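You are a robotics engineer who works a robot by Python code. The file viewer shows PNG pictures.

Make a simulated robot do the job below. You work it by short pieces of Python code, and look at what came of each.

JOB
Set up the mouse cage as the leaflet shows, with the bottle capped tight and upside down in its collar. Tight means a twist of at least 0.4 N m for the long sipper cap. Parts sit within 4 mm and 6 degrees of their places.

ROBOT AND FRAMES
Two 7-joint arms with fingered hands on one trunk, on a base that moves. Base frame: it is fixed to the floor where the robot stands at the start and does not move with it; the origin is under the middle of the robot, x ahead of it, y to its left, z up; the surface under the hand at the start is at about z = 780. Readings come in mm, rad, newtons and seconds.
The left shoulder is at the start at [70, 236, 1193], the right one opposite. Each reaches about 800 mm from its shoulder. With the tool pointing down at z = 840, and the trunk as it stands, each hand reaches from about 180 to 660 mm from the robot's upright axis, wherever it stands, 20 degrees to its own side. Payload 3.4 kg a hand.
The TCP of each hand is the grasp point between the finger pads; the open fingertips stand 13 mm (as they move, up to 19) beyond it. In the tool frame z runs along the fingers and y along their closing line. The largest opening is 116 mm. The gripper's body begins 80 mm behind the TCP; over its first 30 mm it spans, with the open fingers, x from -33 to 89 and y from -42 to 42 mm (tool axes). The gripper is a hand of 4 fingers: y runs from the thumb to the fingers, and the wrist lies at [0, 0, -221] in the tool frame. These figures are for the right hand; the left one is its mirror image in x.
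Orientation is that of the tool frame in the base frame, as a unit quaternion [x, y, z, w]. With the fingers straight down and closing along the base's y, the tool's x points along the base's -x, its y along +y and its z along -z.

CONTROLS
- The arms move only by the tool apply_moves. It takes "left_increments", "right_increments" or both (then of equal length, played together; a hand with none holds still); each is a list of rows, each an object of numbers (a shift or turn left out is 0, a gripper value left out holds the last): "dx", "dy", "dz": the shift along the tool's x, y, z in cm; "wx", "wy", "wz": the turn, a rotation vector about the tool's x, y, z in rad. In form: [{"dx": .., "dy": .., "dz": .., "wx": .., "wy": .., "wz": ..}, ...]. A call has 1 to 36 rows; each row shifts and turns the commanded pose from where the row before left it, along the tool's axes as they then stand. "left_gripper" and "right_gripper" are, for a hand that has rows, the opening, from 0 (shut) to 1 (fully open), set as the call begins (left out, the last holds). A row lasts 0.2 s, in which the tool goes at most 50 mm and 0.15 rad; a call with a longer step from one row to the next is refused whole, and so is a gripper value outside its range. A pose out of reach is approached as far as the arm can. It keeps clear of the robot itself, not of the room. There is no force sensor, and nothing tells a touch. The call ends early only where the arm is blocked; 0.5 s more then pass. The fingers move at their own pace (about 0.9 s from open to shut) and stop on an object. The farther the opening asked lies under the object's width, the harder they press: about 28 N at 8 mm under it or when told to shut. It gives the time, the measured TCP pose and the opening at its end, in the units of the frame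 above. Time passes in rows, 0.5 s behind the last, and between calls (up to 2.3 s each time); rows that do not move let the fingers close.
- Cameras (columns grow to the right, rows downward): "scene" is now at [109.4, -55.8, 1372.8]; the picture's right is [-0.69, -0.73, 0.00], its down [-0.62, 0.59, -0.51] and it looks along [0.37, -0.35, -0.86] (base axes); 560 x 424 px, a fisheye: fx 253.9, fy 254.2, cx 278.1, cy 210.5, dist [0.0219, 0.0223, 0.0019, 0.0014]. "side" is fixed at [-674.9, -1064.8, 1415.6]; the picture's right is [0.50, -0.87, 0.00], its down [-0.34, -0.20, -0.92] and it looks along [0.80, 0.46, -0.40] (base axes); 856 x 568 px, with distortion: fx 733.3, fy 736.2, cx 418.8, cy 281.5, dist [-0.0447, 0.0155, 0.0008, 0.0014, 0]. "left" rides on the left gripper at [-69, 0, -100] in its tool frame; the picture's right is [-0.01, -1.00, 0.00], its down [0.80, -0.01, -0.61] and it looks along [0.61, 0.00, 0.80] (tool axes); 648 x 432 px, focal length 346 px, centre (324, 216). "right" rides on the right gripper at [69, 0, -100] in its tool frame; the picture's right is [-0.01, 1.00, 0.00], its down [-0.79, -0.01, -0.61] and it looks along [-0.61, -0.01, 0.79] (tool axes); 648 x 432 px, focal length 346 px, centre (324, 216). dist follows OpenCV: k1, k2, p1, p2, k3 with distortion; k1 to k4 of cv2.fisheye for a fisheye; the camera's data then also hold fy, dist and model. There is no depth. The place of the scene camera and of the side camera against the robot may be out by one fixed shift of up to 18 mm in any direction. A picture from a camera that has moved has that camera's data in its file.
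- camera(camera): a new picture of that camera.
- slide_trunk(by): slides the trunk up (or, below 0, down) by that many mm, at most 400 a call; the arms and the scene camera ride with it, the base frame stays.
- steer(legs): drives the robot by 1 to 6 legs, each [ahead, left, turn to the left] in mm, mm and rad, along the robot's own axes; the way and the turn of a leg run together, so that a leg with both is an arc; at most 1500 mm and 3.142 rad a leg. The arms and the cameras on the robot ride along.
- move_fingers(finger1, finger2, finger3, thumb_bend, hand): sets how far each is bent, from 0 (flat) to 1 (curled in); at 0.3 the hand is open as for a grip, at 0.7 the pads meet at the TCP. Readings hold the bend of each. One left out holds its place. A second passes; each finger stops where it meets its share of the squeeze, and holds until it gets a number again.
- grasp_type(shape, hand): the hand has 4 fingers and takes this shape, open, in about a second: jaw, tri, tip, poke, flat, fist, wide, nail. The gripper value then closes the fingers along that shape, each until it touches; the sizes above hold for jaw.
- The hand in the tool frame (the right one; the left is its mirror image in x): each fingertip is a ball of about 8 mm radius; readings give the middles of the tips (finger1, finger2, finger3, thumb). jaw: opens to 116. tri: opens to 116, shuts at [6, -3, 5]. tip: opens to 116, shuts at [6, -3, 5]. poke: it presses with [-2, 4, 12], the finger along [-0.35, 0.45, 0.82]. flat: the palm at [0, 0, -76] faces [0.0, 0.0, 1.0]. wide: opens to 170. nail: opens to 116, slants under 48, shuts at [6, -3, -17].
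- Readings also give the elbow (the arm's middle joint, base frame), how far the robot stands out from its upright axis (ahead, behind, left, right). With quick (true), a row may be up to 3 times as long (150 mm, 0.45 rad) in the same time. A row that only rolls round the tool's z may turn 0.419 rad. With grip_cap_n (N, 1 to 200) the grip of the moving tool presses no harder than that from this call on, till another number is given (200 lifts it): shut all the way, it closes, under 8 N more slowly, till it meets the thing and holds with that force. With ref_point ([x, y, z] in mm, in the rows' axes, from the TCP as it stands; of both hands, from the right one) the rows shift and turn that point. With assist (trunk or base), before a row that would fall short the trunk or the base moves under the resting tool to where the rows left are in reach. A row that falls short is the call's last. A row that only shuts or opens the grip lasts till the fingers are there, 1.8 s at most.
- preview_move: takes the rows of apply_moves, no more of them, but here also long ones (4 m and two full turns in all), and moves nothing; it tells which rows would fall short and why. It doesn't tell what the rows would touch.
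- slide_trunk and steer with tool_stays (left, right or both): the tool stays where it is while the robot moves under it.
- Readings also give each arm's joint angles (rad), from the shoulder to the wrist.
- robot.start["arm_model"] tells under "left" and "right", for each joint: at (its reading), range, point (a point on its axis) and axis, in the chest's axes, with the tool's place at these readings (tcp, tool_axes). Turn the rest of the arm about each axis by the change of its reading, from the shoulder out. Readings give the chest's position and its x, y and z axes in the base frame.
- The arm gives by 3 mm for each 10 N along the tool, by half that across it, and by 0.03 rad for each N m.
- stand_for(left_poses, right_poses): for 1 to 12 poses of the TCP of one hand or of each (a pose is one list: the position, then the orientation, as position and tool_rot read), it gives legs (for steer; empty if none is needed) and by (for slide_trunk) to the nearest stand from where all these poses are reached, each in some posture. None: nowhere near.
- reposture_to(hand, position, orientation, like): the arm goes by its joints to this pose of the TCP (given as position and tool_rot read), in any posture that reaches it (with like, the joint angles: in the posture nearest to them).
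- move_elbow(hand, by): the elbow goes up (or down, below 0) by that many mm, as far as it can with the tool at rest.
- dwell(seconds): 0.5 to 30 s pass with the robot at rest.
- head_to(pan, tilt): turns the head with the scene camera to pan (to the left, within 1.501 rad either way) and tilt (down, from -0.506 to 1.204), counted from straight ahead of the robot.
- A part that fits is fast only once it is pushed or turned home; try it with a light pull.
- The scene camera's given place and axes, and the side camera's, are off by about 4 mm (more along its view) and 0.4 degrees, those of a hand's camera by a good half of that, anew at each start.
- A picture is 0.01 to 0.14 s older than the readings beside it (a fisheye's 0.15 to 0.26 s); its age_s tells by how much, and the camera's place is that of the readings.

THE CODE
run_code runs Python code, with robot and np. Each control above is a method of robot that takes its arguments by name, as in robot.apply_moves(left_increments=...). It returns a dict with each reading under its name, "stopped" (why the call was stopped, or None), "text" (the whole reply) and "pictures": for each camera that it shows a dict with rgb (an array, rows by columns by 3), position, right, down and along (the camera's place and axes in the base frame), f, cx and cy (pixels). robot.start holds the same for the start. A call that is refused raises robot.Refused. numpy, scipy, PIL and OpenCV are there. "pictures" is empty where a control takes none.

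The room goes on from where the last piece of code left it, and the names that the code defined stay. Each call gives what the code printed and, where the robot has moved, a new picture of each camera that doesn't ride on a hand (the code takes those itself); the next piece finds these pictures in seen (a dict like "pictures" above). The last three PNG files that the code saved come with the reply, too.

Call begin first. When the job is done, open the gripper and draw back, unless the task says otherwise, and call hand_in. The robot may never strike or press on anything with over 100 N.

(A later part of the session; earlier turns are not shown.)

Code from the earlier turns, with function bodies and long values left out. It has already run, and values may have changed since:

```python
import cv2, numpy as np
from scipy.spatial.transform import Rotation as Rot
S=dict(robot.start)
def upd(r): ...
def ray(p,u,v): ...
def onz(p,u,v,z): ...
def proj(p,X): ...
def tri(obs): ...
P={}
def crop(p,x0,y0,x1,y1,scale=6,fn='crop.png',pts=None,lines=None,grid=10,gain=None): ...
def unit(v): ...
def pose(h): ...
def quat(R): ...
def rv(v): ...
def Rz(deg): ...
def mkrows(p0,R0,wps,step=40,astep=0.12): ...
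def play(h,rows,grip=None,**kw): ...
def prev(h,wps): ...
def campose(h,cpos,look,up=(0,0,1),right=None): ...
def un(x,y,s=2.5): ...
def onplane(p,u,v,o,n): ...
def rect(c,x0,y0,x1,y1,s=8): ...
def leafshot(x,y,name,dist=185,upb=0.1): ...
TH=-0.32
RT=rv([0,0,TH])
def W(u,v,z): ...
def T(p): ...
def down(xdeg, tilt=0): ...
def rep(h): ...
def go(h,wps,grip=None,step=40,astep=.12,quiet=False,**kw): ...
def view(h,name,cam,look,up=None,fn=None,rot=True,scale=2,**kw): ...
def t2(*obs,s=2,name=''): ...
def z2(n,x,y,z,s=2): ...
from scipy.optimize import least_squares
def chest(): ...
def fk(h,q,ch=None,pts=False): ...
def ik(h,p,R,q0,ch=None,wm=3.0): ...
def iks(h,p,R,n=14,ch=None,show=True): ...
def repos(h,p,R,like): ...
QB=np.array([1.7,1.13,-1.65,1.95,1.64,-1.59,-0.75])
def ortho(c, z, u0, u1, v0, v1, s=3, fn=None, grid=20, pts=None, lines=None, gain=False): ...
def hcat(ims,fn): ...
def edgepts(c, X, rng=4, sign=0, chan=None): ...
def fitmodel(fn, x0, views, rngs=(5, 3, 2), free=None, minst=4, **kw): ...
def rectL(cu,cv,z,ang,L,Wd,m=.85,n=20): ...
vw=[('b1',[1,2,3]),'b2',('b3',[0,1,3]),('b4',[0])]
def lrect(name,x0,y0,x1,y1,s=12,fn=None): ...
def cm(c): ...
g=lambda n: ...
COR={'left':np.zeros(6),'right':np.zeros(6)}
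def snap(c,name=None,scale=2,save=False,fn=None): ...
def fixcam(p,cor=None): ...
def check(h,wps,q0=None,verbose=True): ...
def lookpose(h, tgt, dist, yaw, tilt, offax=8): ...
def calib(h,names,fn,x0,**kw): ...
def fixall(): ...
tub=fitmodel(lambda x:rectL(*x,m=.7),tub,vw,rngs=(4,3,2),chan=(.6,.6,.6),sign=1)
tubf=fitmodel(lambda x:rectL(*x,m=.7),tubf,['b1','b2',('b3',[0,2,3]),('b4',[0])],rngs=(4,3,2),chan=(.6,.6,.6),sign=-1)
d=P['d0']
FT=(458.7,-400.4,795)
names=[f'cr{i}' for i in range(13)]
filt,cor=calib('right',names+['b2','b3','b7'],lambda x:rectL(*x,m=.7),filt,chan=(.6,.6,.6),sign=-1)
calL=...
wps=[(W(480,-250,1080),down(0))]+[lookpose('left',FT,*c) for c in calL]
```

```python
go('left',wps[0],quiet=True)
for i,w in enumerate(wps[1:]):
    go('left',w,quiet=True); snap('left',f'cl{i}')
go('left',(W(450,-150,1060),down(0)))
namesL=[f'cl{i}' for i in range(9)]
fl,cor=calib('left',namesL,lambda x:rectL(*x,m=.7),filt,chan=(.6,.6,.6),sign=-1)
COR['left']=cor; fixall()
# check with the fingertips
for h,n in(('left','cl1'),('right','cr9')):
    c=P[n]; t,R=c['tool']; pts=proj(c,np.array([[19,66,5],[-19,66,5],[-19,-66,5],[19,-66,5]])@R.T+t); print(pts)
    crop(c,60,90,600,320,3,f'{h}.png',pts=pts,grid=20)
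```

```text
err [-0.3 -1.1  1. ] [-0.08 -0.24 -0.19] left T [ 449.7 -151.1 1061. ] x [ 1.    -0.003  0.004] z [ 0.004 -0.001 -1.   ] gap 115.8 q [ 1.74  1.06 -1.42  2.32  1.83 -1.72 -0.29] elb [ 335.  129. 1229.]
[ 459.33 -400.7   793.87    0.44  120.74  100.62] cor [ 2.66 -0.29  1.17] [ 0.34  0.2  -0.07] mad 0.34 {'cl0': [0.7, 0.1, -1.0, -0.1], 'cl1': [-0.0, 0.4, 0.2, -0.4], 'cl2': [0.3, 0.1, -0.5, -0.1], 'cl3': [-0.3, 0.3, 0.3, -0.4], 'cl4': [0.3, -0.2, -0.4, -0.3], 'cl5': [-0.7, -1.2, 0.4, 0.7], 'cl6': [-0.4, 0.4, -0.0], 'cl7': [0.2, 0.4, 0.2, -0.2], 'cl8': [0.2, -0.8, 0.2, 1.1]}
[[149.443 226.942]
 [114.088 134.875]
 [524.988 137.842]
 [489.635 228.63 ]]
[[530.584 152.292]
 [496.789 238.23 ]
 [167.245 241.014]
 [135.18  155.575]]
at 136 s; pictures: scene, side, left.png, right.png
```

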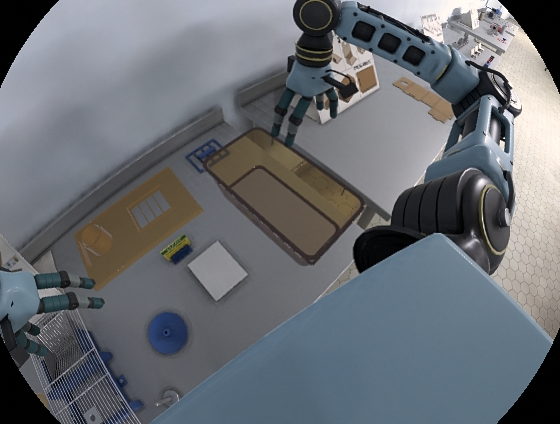

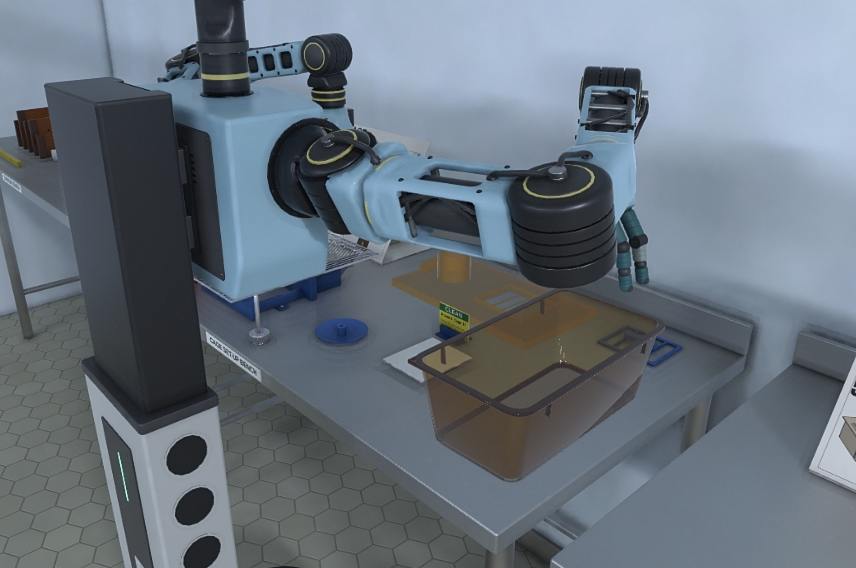

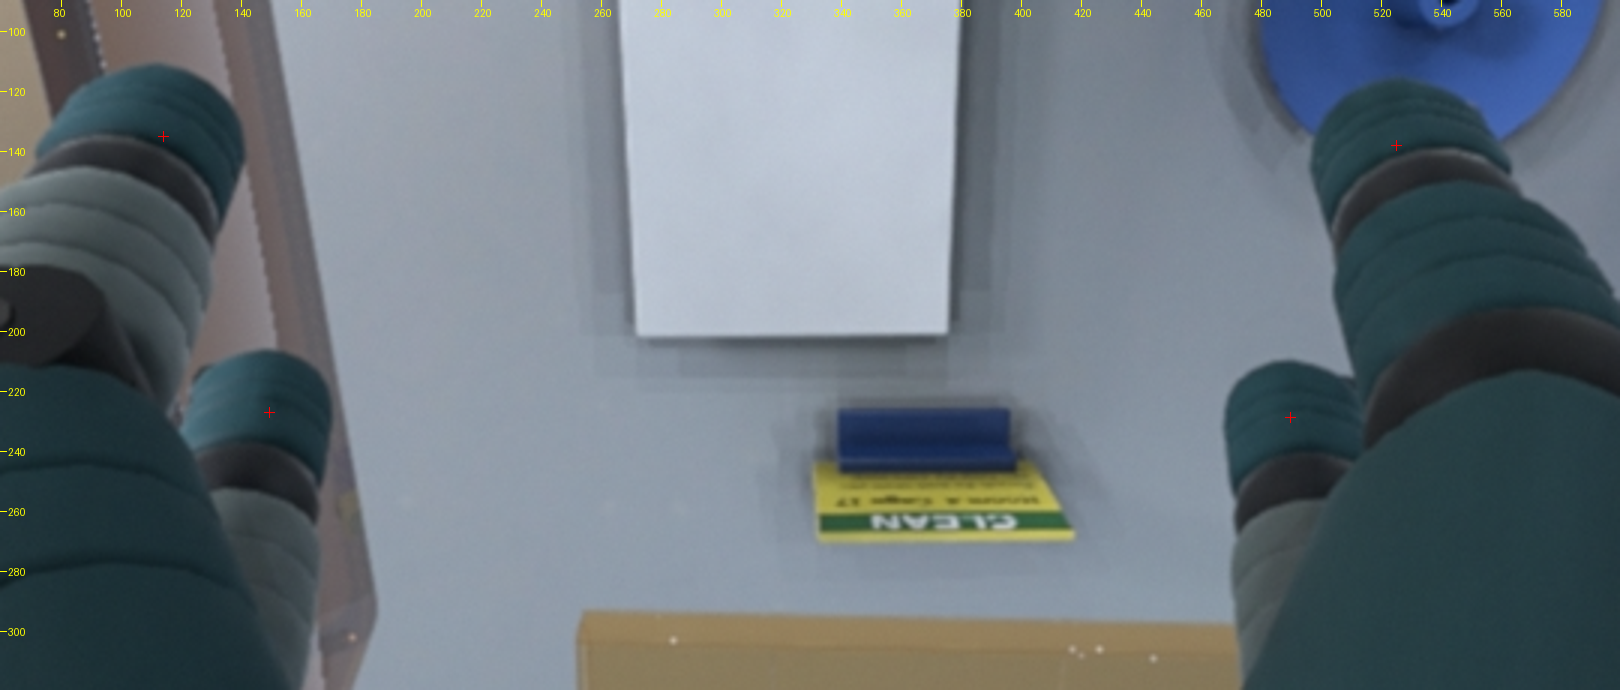

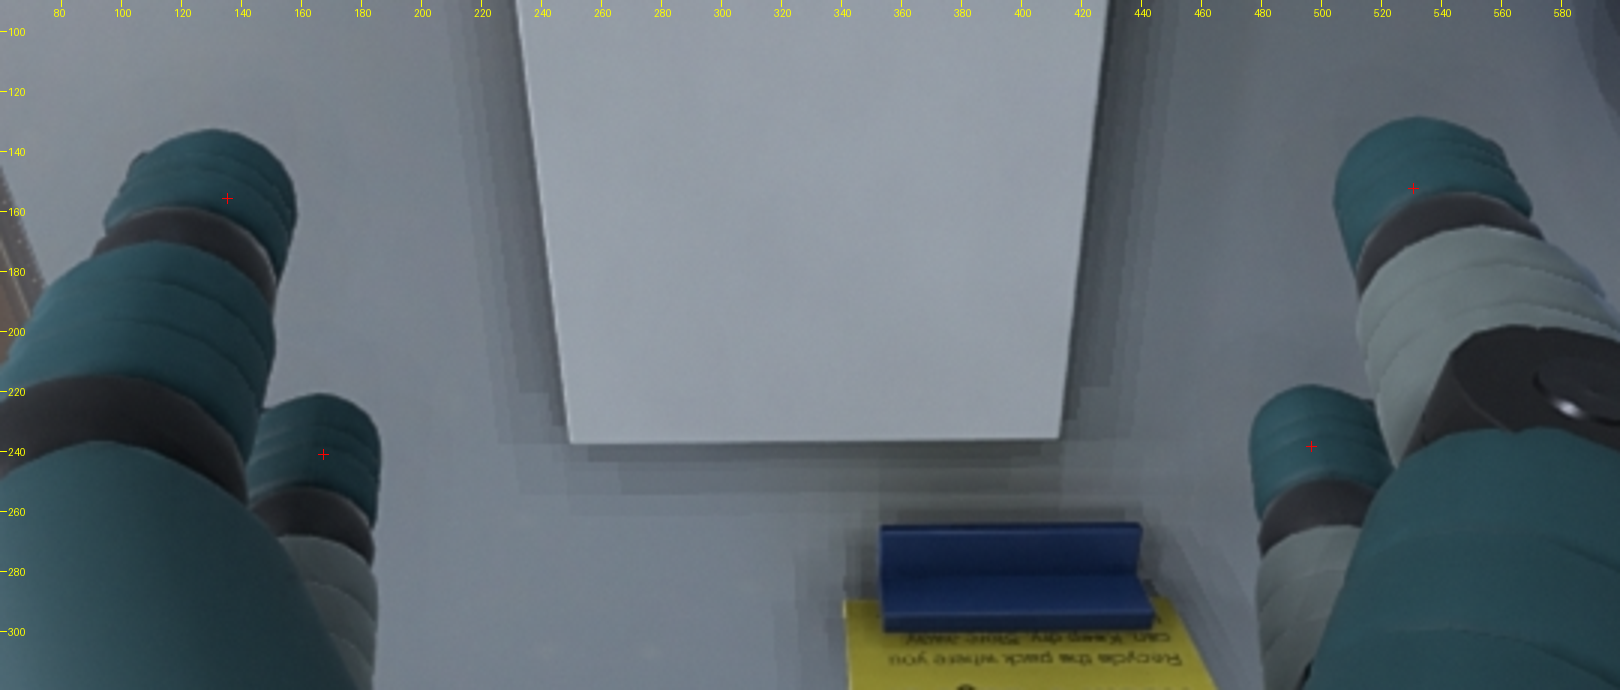

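```python
def rob(): 
    x,y,a=S['robot x, y, heading']; t=T([x,y,0]); return np.array([t[0],t[1],np.degrees(a-TH)])
def drive(u,v,deg=0,**kw):
    x,y,a=S['robot x, y, heading']; tg=W(u,v,0); d=rv([0,0,-a])@(tg-[x,y,0]); da=np.radians(deg)+TH-a
    legs=[]
    if np.hypot(d[0],d[1])>3: legs.append([float(d[0]),float(d[1]),0])
    if abs(da)>0.015: legs.append([0,0,float(da)])
    if legs: upd(robot.steer(legs=legs,**kw))
    print('robot',rob().round(1),S['stands out'])
drive(60,20)
hut=fitmodel(lambda x:rectL(*x,m=.8),[344.5,220.7,823,-14.6,89,55],['a1',('a2',[1,2]),('a3',[1])],rngs=(4,3,2),chan=(1,-.5,-.5),sign=-1)
Rh=down(-104.6)
print(check('left',[(W(345,221,1000),Rh),(W(345,221,810),Rh)]))
go('left',(W(345,235,990),down(-104.6,-20)))
snap('left','h1',fn='a.png')
```

```text
robot [60.6 24.3 -0.2] [420.0, 263.0, 524.0, 572.0]
fit [347.33 221.96 823.45 -14.99  88.94  55.13] mad 0.19 {'a1': [0.0, -0.0, 0.3, -0.0], 'a2': [-0.2, -0.4], 'a3': [0.3]}
  chk [ 345.  221. 1000.] [ 1.82  1.2  -1.72  2.51  1.72 -1.56 -2.08] m 0.00 e 10.9
  chk [345. 221. 810.] [ 0.92  1.14 -1.58  2.36  0.95 -1.36 -2.1 ] m 0.16 e 0.0
(np.float64(4.440892098500626e-16), np.float64(10.909907733175782))
err [ 8.3 -6.6  6.7] [-1.79 -1.33 11.52] left T [353.3 228.4 996.7] x [-0.042 -0.948 -0.316] z [ 0.043  0.314 -0.948] gap 115.8 q [ 1.71  0.95 -1.66  2.52  1.59 -1.83 -1.63] elb [ 312.  462. 1220.]
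at 142 s; pictures: scene, side, a.png
```

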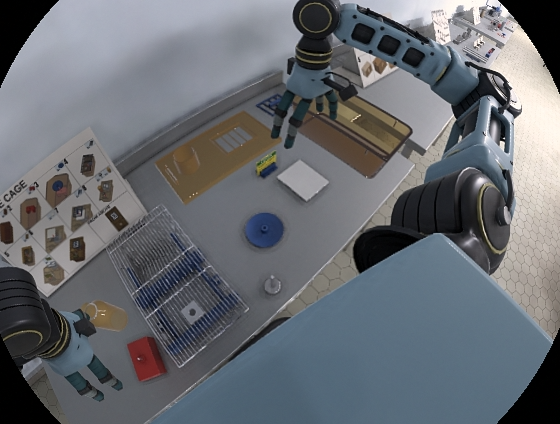

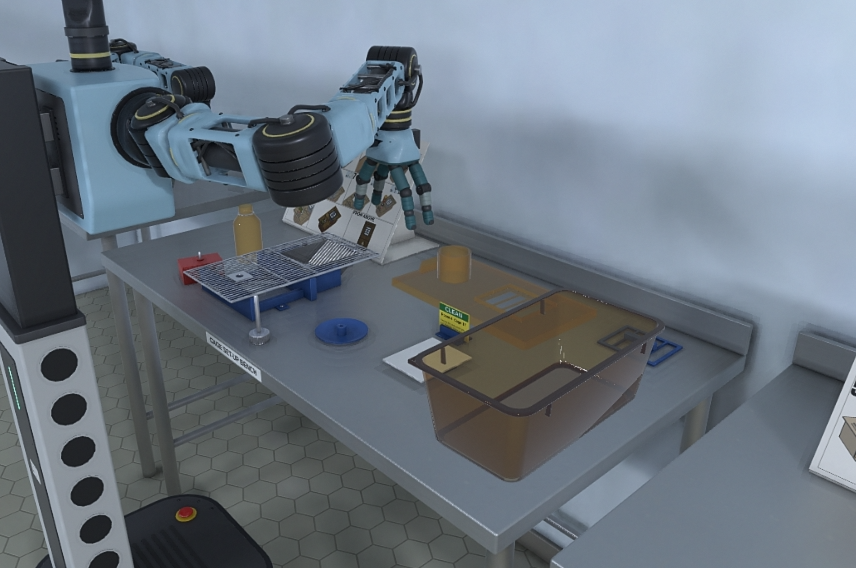

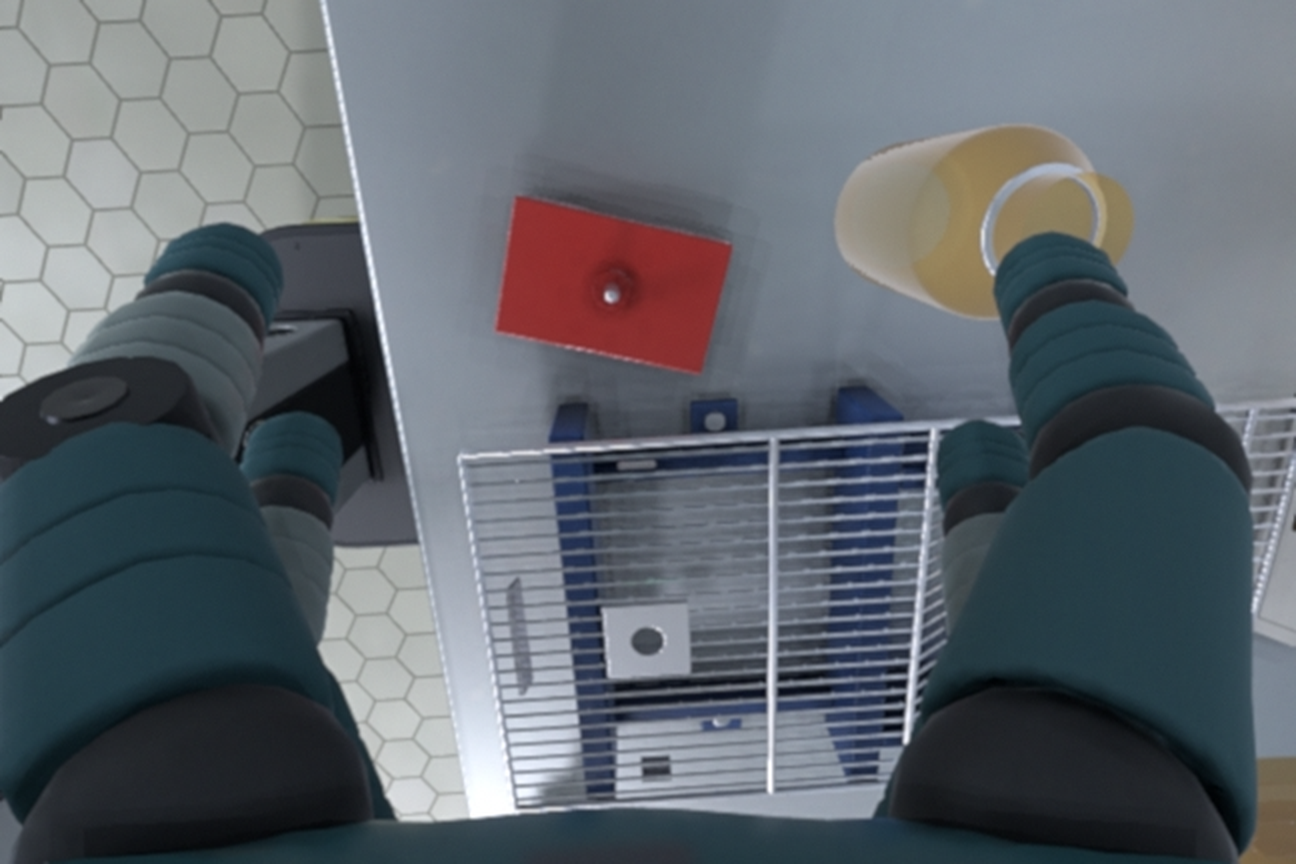

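```python
drive(-10,10)
upd(robot.head_to(pan=0.2,tilt=0.95))
Rh=down(-105)
go('left',[(W(345,222,980),Rh),(W(347,222,900),Rh)],grip=0.92)
snap('left','h2',fn='a.png')
hut=fitmodel(lambda x:rectL(*x,m=.8),hut,['a1',('a2',[1,2]),'h1',('h2',[0,2,3])],rngs=(4,3,2),chan=(1,-.5,-.5),sign=-1)
```

```text
robot [-10.3   9.   -0.1] [417.0, 263.0, 503.0, 573.0]
err [-1.2  0.4  0.9] [-0.15 -0.33 -0.1 ] left T [345.8 222.4 900.9] x [-0.261 -0.965  0.001] z [ 0.006 -0.003 -1.   ] gap 106.6 q [ 1.45  1.16 -1.72  2.28  1.36 -1.4  -2.26] elb [ 196.  485. 1178.]
fit [346.18 222.67 822.05 -15.08  89.73  56.13] mad 0.45 {'a1': [-1.2, 0.7, 1.2, -0.0], 'a2': [-0.1, 0.7], 'h1': [0.5, -0.1, -0.8, 0.8], 'h2': [-0.0, -0.1, -0.2]}
at 148 s; pictures: scene, side, a.png
```

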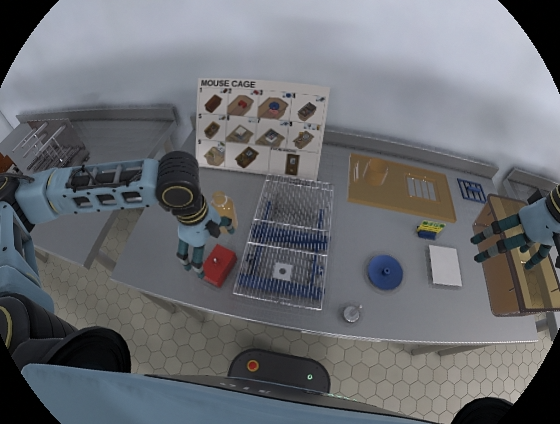

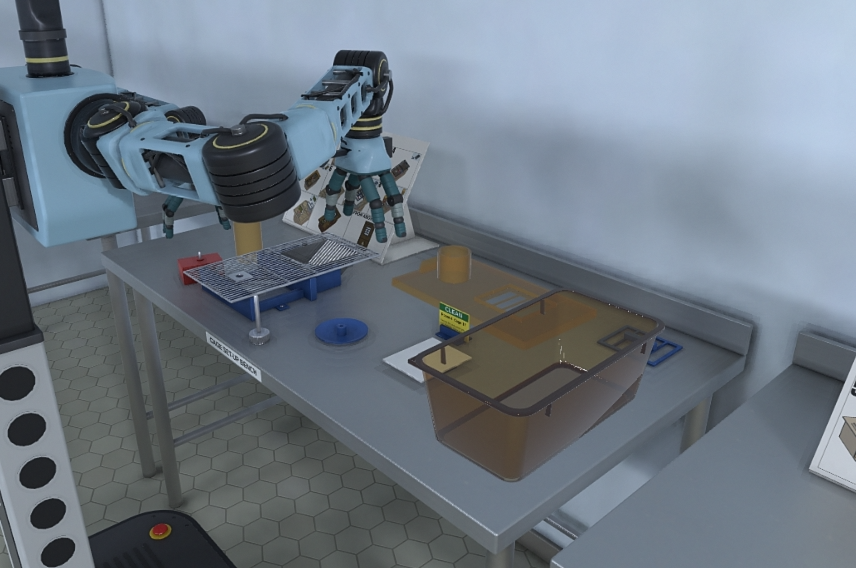

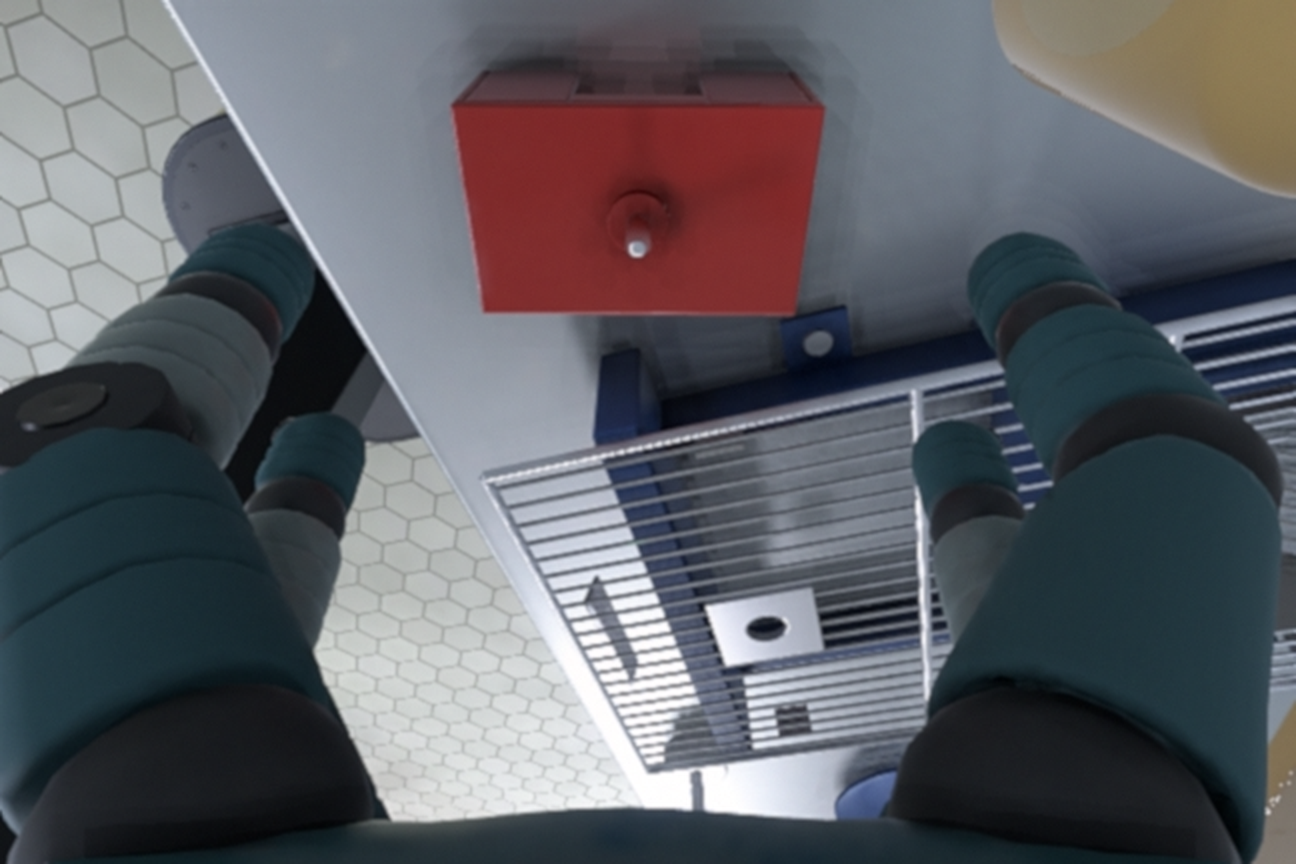

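```python
go('left',(W(346,222.7,813),Rh),step=20)
snap('left','h3')
r=upd(robot.apply_moves(left_increments=[dict(dx=0)],left_gripper=0.6,grip_cap_n=14)); rep('left'); print(S['left_fingertips'])
snap('left','h4')
go('left',(W(346,222.7,860),Rh),step=12)
go('left',(W(346,222.7,990),Rh),step=30)
snap('left','h5',fn='a.png')
```

```text
err [ 1.  -0.2 -0.3] [-0.01  0.49 -0.2 ] left T [347.  222.5 812.7] x [-0.262 -0.965  0.002] z [-0.008 -0.    -1.   ] gap 106.6 q [ 1.29  1.06 -1.84  2.12  1.17 -1.22 -2.25] elb [ 210.  471. 1149.]
left T [346.8 222.5 813. ] x [-0.262 -0.965  0.002] z [-0.008 -0.    -1.   ] gap 85.1 q [ 1.29  1.07 -1.84  2.12  1.17 -1.22 -2.25] elb [ 210.  471. 1149.]
[[-19.2, 50.9, 5.1], [18.6, 50.3, 5.1], [18.6, -49.7, 5.4], [-19.3, -50.6, 5.1]]
err [ 0.   2.5 -0.8] [-0.07 -0.25  0.46] left T [346.  225.2 859.2] x [-0.251 -0.968  0.   ] z [ 0.004 -0.001 -1.   ] gap 86.2 q [ 1.38  1.14 -1.77  2.24  1.27 -1.33 -2.25] elb [ 198.  482. 1161.]
err [ 0.2 -2.  -0.8] [-0.    0.16 -0.05] left T [346.2 220.7 989.2] x [-0.26  -0.966  0.001] z [-0.003 -0.    -1.   ] gap 86.2 q [ 1.6   1.18 -1.53  2.31  1.62 -1.61 -2.26] elb [ 193.  484. 1197.]
at 153 s; pictures: scene, side, a.png
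```

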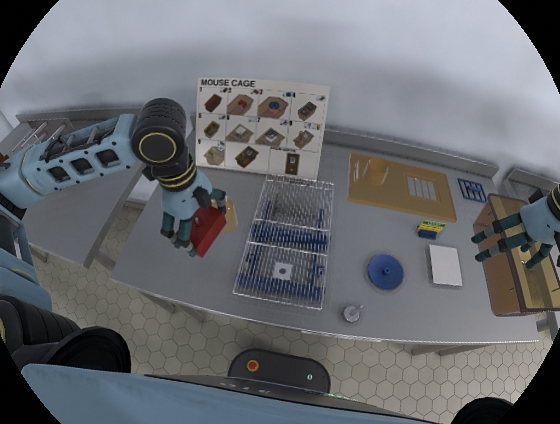

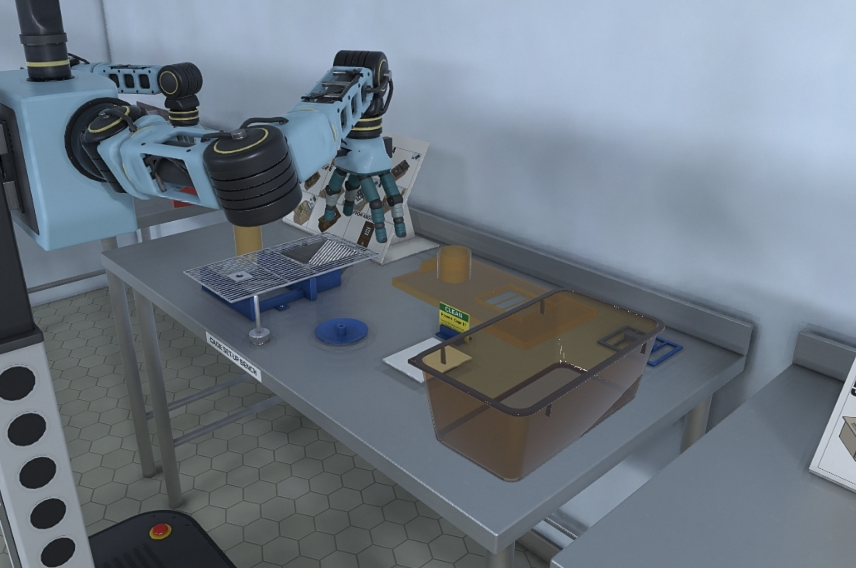

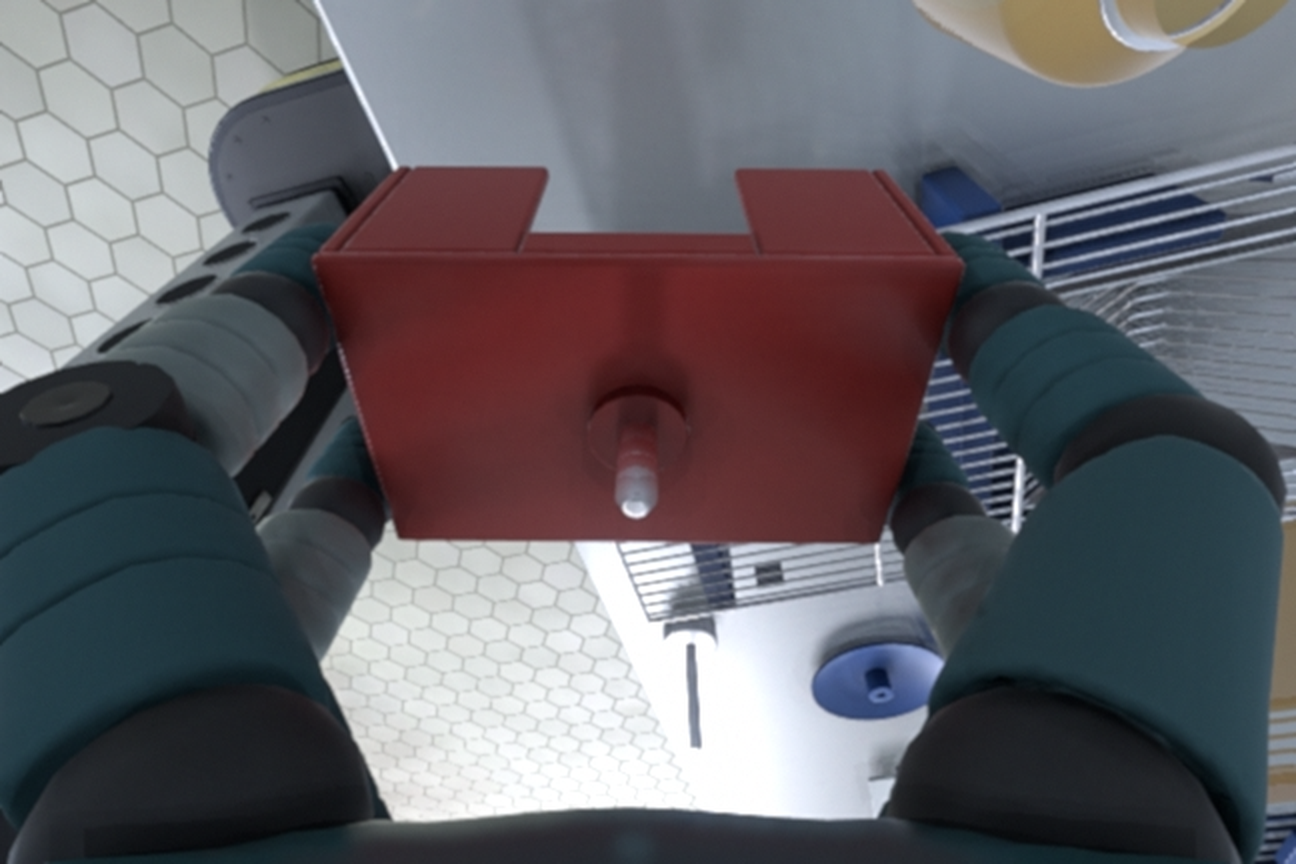

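```python
def pnp_tool(n,obj,px,x0,s=2):
    c=P[n]; t,R=c['tool']; px=(np.array(px,float)+.5)/s-.5; obj=np.array(obj,float)
    f=lambda x:(proj(c,(obj@rv(x[3:]).T+x[:3])@R.T+t)-px).ravel()
    r=least_squares(f,x0); print('in tool',r.x[:3].round(1),np.degrees(r.x[3:]).round(2),'res',r.fun.round(1)); return r.x
hx=pnp_tool('h5',[[-28,45,0],[-28,-45,0],[28,-45,0],[28,45,0],[-28,45,42],[-28,-45,42]],[(314,258),(965,260),(880,541),(398,538),(400,167),(886,170)],np.array([0,0,-9,0,0,0.]))
go('left',(W(380,150,1030),down(2.4)))
drive(-10,-690)
tub=fitmodel(lambda x:rectL(*x,m=.7),tub,vw,rngs=(4,3,2),chan=(.6,.6,.6),sign=1)
tubf=fitmodel(lambda x:rectL(*x,m=.7),tubf,['b1','b2',('b3',[0,2,3]),('b4',[0])],rngs=(4,3,2),chan=(.6,.6,.6),sign=-1)
def tubpt(Y,X=0,z=0): 
    a=np.radians(tub[3]); return np.array([tub[0]+Y*np.cos(a)+X*np.sin(a),tub[1]+Y*np.sin(a)-X*np.cos(a),z])
HT=tubpt(85); print(HT)
print(check('left',[(W(HT[0],HT[1],1000),down(2.4)),(W(HT[0],HT[1],816),down(2.4))]))
go('left',(W(HT[0],HT[1],1000),down(2.4)))
snap('left','h6',fn='a.png')
```

```text
in tool [ 0.9  0.2 -8.2] [ 0.42 -0.01 -0.25] res [-0.1 -0.6 -0.3  0.5  0.   1.   1.1  1.   0.5 -0.9 -1.1 -0.9]
err [-0.  -0.6  2.1] [ 0.15 -0.2  -0.05] left T [ 380.   149.4 1032.1] x [0.999 0.041 0.004] z [ 0.004  0.003 -1.   ] gap 86.2 q [ 1.74  0.85 -1.55  2.11  1.74 -1.64 -0.26] elb [ 262.  431. 1227.]
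robot [ -15.6 -688.8   -0.1] [435.0, 263.0, 484.0, 572.0]
fit [ 482.04 -632.43  915.62    2.41  372.85  203.57] mad 0.24 {'b1': [-0.1, 0.3, 0.0], 'b2': [-0.0, 0.6, -0.5, -1.0], 'b3': [-0.3, -0.2, 0.2], 'b4': [0.1]}
fit [ 482.2  -632.39  785.93    2.43  306.48  137.21] mad 0.18 {'b1': [-0.0, -0.3, 0.1, -0.0], 'b2': [0.1, 0.4, -0.4, -0.8], 'b3': [-0.2, 0.2, 0.4], 'b4': [0.1]}
[ 566.966 -628.858    0.   ]
  chk [ 567. -629. 1000.] [ 1.66  0.17 -1.64  0.95  1.67 -1.58 -0.74] m 0.43 e 0.0
  chk [ 567. -629.  816.] [ 1.23  0.05 -1.46  0.71  1.28 -1.37 -0.86] m 0.45 e 0.0
(np.float64(0.42942655336743485), np.float64(0.03501156580127059))
err [ 0.  -1.  -0.1] [ 0.07  0.25 -0.16] left T [ 567.  -629.8  999.9] x [ 0.999  0.039 -0.004] z [-0.004  0.001 -1.   ] gap 86.2 q [ 1.65  0.19 -1.59  0.98  1.64 -1.61 -0.73] elb [ 332. -430. 1209.]
at 163 s; pictures: scene, side, a.png
```

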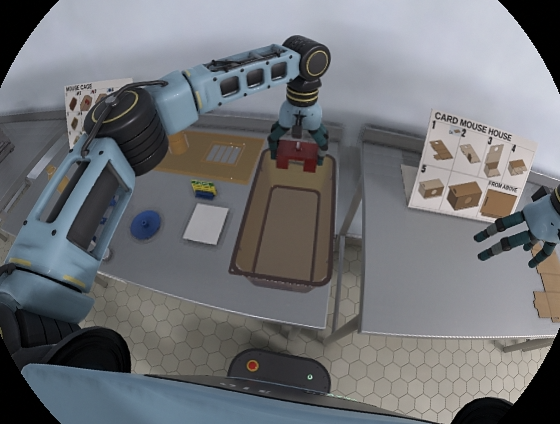

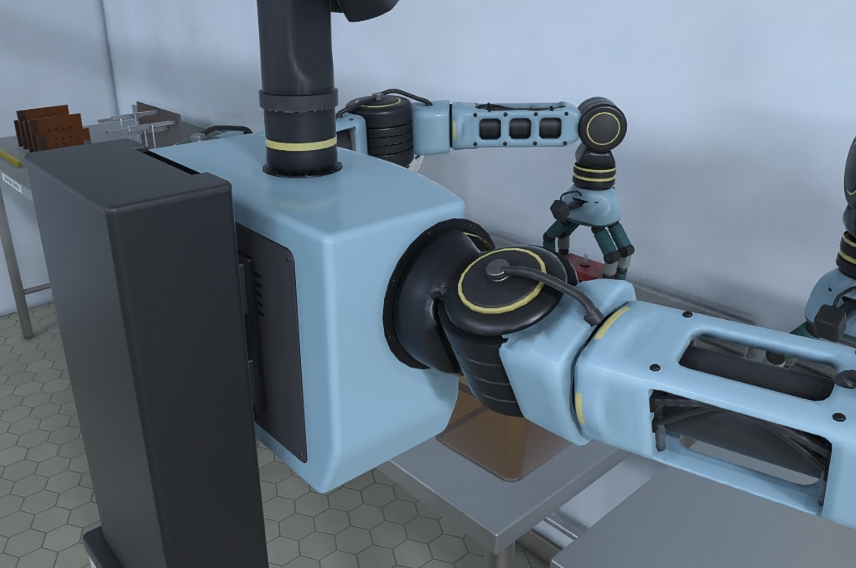

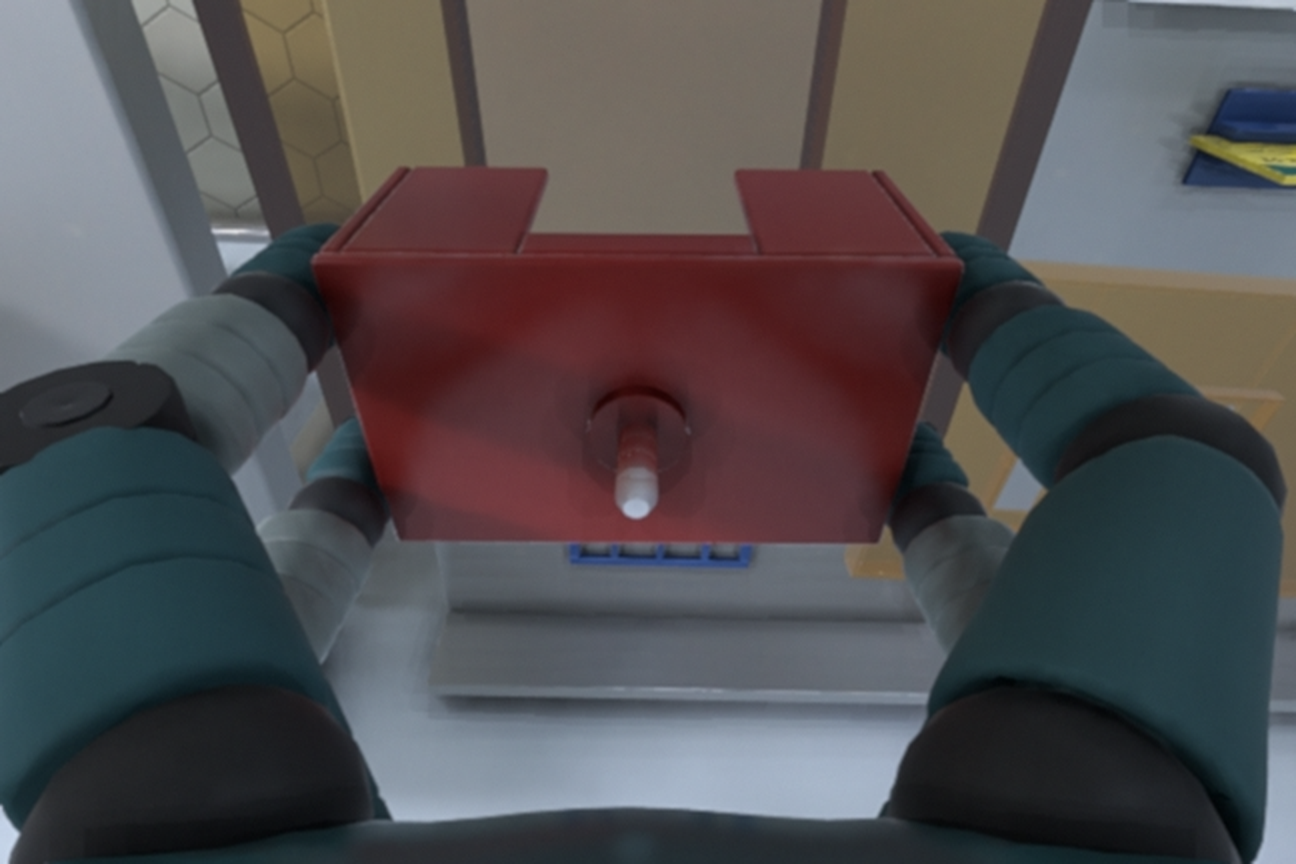

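```python
def overlay(n,Ls,fn='a.png',box=(0,0,648,432),scale=2,pts=None,gain=None):
    c=P[n]
    return crop(c,*box,scale,fn,lines=[np.atleast_2d(proj(c,np.array(L)@RT.T)) for L in Ls],pts=None if pts is None else proj(c,np.array(pts)@RT.T),grid=20,gain=gain)
def fine(h,p,R=None,tol=.7,n=3,**kw):
    for i in range(n):
        p0,R0=pose(h); Rt=R0 if R is None else R
        if np.linalg.norm(p0-p)<tol and np.linalg.norm(Rot.from_matrix(R0.T@Rt).as_rotvec())<.004: break
        rows=mkrows(p0,R0,[(p,Rt)],10,.05)+[dict(dx=0)]
        play(h,rows,**kw)
    p0,R0=pose(h); print('fine err',T(p0-p).round(1),'' if R is None else T(np.degrees(Rot.from_matrix(R0@R.T).as_rotvec())).round(2))
def rel(h,d,rot=None,step=10,pad=0,**kw):
    # relative move in table axes, on top of the commanded pose
    p0,R0=pose(h); R1=R0 if rot is None else rv(W(*np.radians(rot)))@R0
    r=play(h,mkrows(p0,R0,[(p0+W(*d),R1)],step,.08)+[dict(dx=0)]*pad,**kw); p1,R1=pose(h)
    print('rel',np.round(d,1),'->',T(p1-p0).round(1),'at',T(p1).round(1),'rot',T(np.degrees(Rot.from_matrix(R1@R0.T).as_rotvec())).round(2),'gap',S[h+'_finger_gap']); return r
overlay('h6',rectL(*tub,m=1)+rectL(*tubf,m=1),'a.png')
Rp=down(2.4-0.25); tg=W(HT[0]-0.9,HT[1],826)
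go('left',(W(HT[0]-.9,HT[1],900),Rp),step=25)
go('left',(tg,Rp),step=15); fine('left',tg,Rp)
snap('left','h7'); overlay('h7',rectL(*tub,m=1)+rectL(*tubf,m=1),'b.png')
```

```text
err [0.8 0.3 1.5] [ 0.27 -0.18  0.09] left T [ 566.9 -628.6  901.5] x [0.999 0.039 0.003] z [ 0.003  0.005 -1.   ] gap 86.2 q [ 1.47  0.18 -1.63  0.96  1.53 -1.45 -0.74] elb [ 331. -435. 1160.]
err [ 0.7 -1.9 -1.6] [-0.14 -0.49  0.09] left T [ 566.8 -630.7  824.4] x [0.999 0.039 0.008] z [ 0.009 -0.003 -1.   ] gap 86.4 q [ 1.35  0.12 -1.69  0.83  1.5  -1.31 -0.79] elb [ 327. -450. 1122.]
fine err [ 1.4  0.1 -0.8] [-0.09 -0.13 -0.37]
at 169 s; pictures: scene, side, a.png, b.png
```

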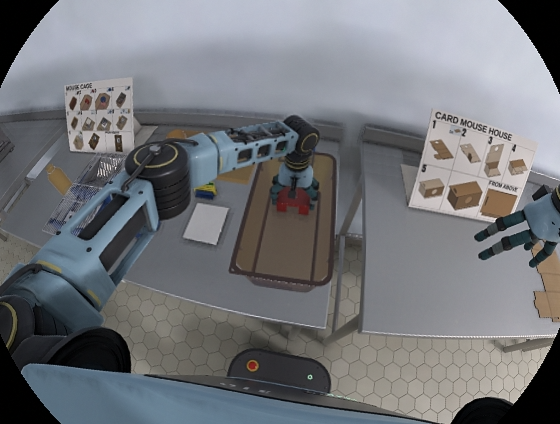

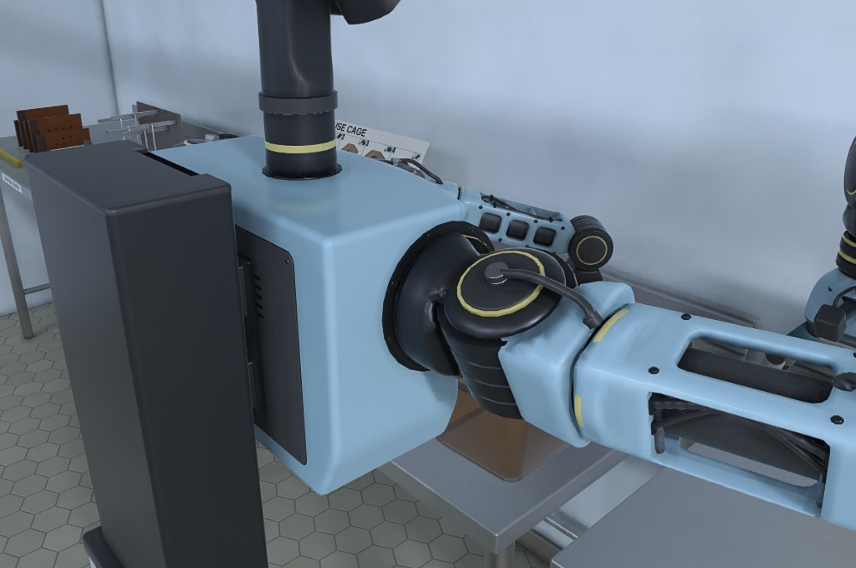

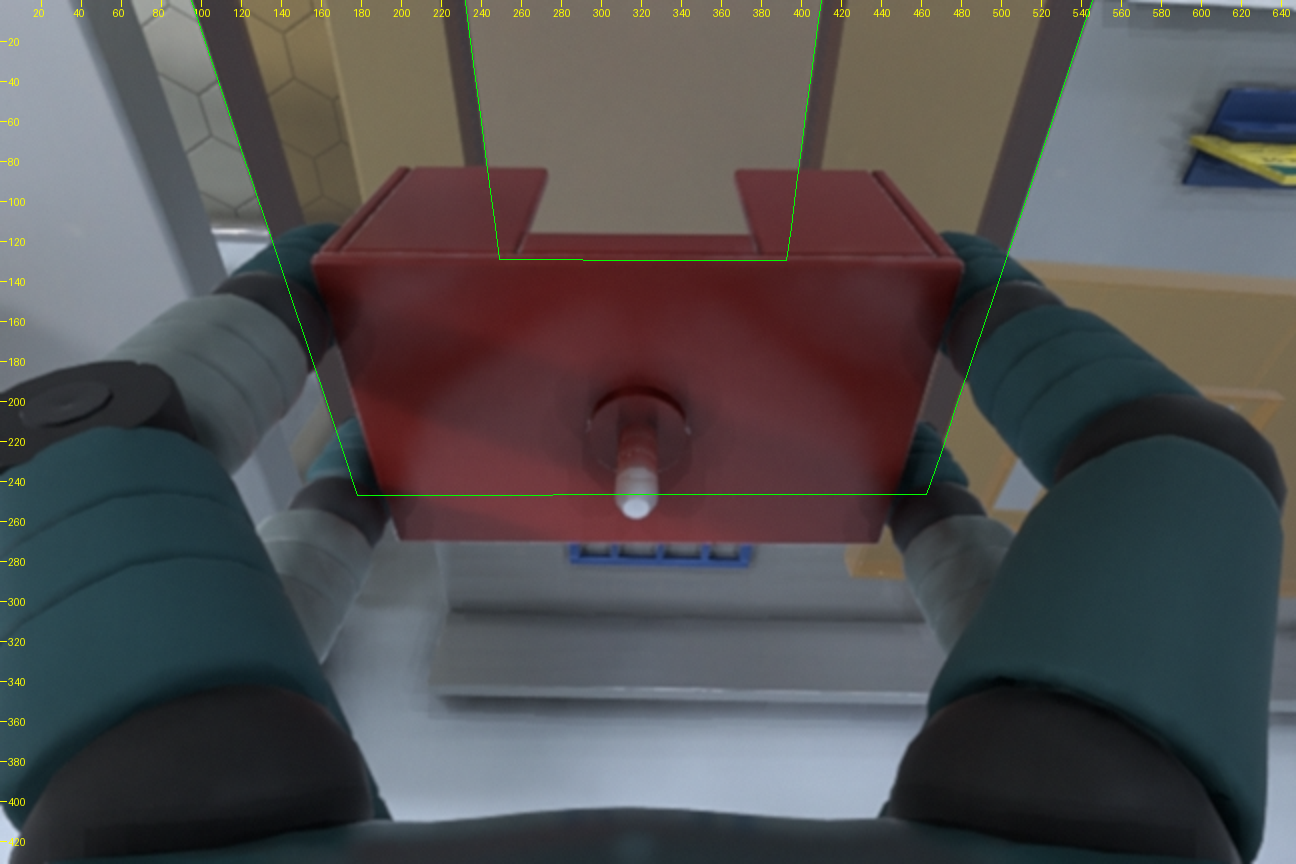

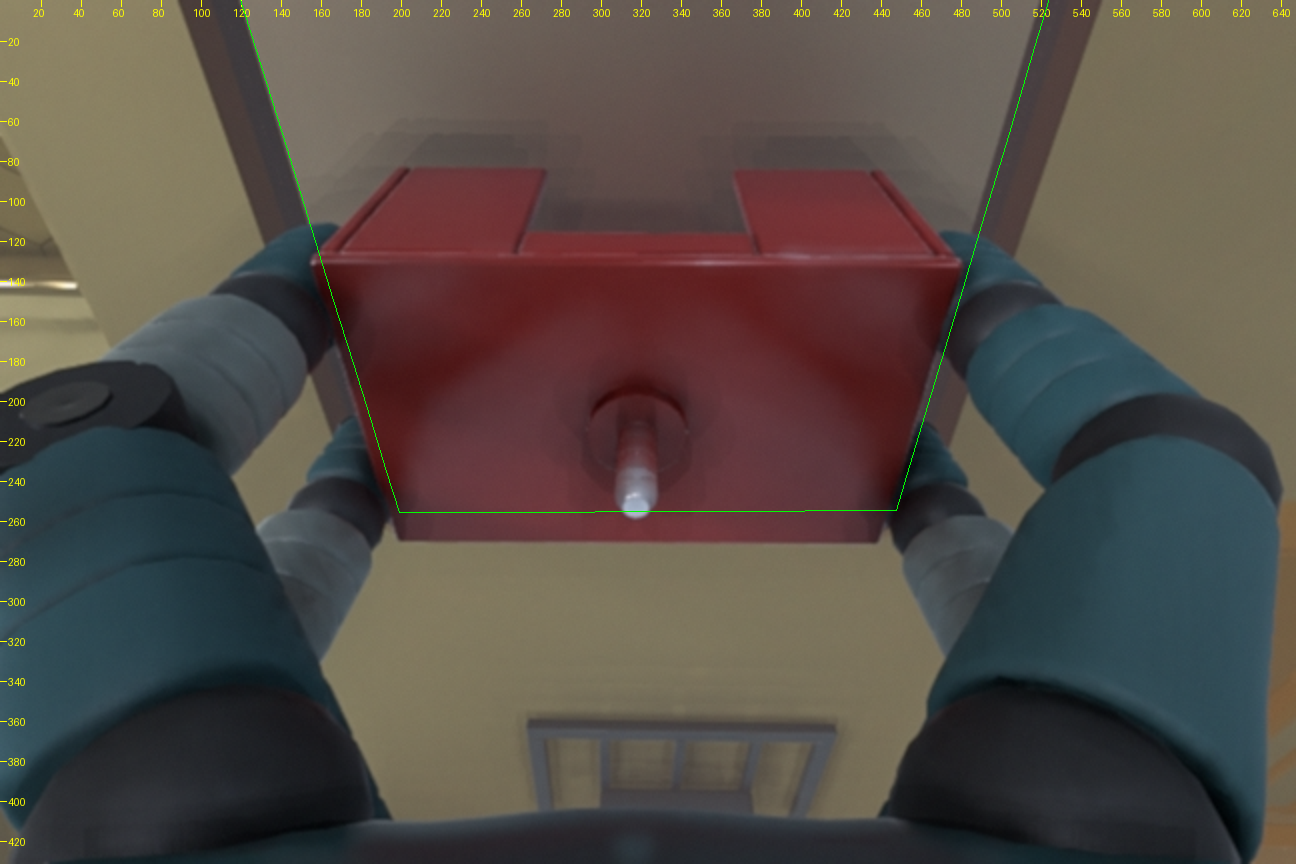

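```python
def shift(n0,n1,box):
    x0,y0,x1,y1=box; g=lambda n:cv2.cvtColor(P[n]['rgb'],cv2.COLOR_RGB2GRAY).astype(np.float32)[y0:y1,x0:x1]
    a,b=g(n0),g(n1); w=np.eye(2,3,dtype=np.float32)
    try: cv2.findTransformECC(a,b,w,cv2.MOTION_TRANSLATION,(3,100,1e-5),None,3)
    except Exception as e: return None
    return w[:,2].round(2)
rel('left',(-1,0,-3),pad=1); snap('left','h8'); print(shift('h7','h8',(200,70,440,280)))
for i in range(4):
    rel('left',(0,0,-2),pad=1); snap('left','h8'); print(shift('h7','h8',(200,70,440,280)), T(fk('left',S['left_joint angles'])[0]).round(1))
snap('left','h8',fn='a.png')
```

```text
rel [-1  0 -3] -> [-0.4 -2.1 -1.9] at [ 567.1 -631.   823.3] rot [0. 0. 0.] gap 86.4
[-0.06  0.77]
rel [ 0  0 -2] -> [ 0.5  1.  -3.3] at [ 567.6 -629.9  820. ] rot [-0.02  0.11  0.11] gap 86.4
[-0.1   1.43] [ 565.  -629.4  821.4]
rel [ 0  0 -2] -> [-1.1  0.8 -2.1] at [ 566.5 -629.1  817.9] rot [0. 0. 0.] gap 86.4
[-0.01  0.  ] [ 565.6 -628.5  819.4]
rel [ 0  0 -2] -> [-0.2  0.  -1.9] at [ 566.2 -629.1  816. ] rot [ 0.02 -0.11  0.  ] gap 86.4
[ 0.01 -0.27] [ 565.  -628.6  817.6]
rel [ 0  0 -2] -> [ 1.5 -0.5  0. ] at [ 567.8 -629.7  816. ] rot [ 0.   -0.   -0.11] gap 86.4
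[ 0.12 -0.36] [ 565.4 -629.2  817.3]
at 172 s; pictures: scene, side, a.png
```

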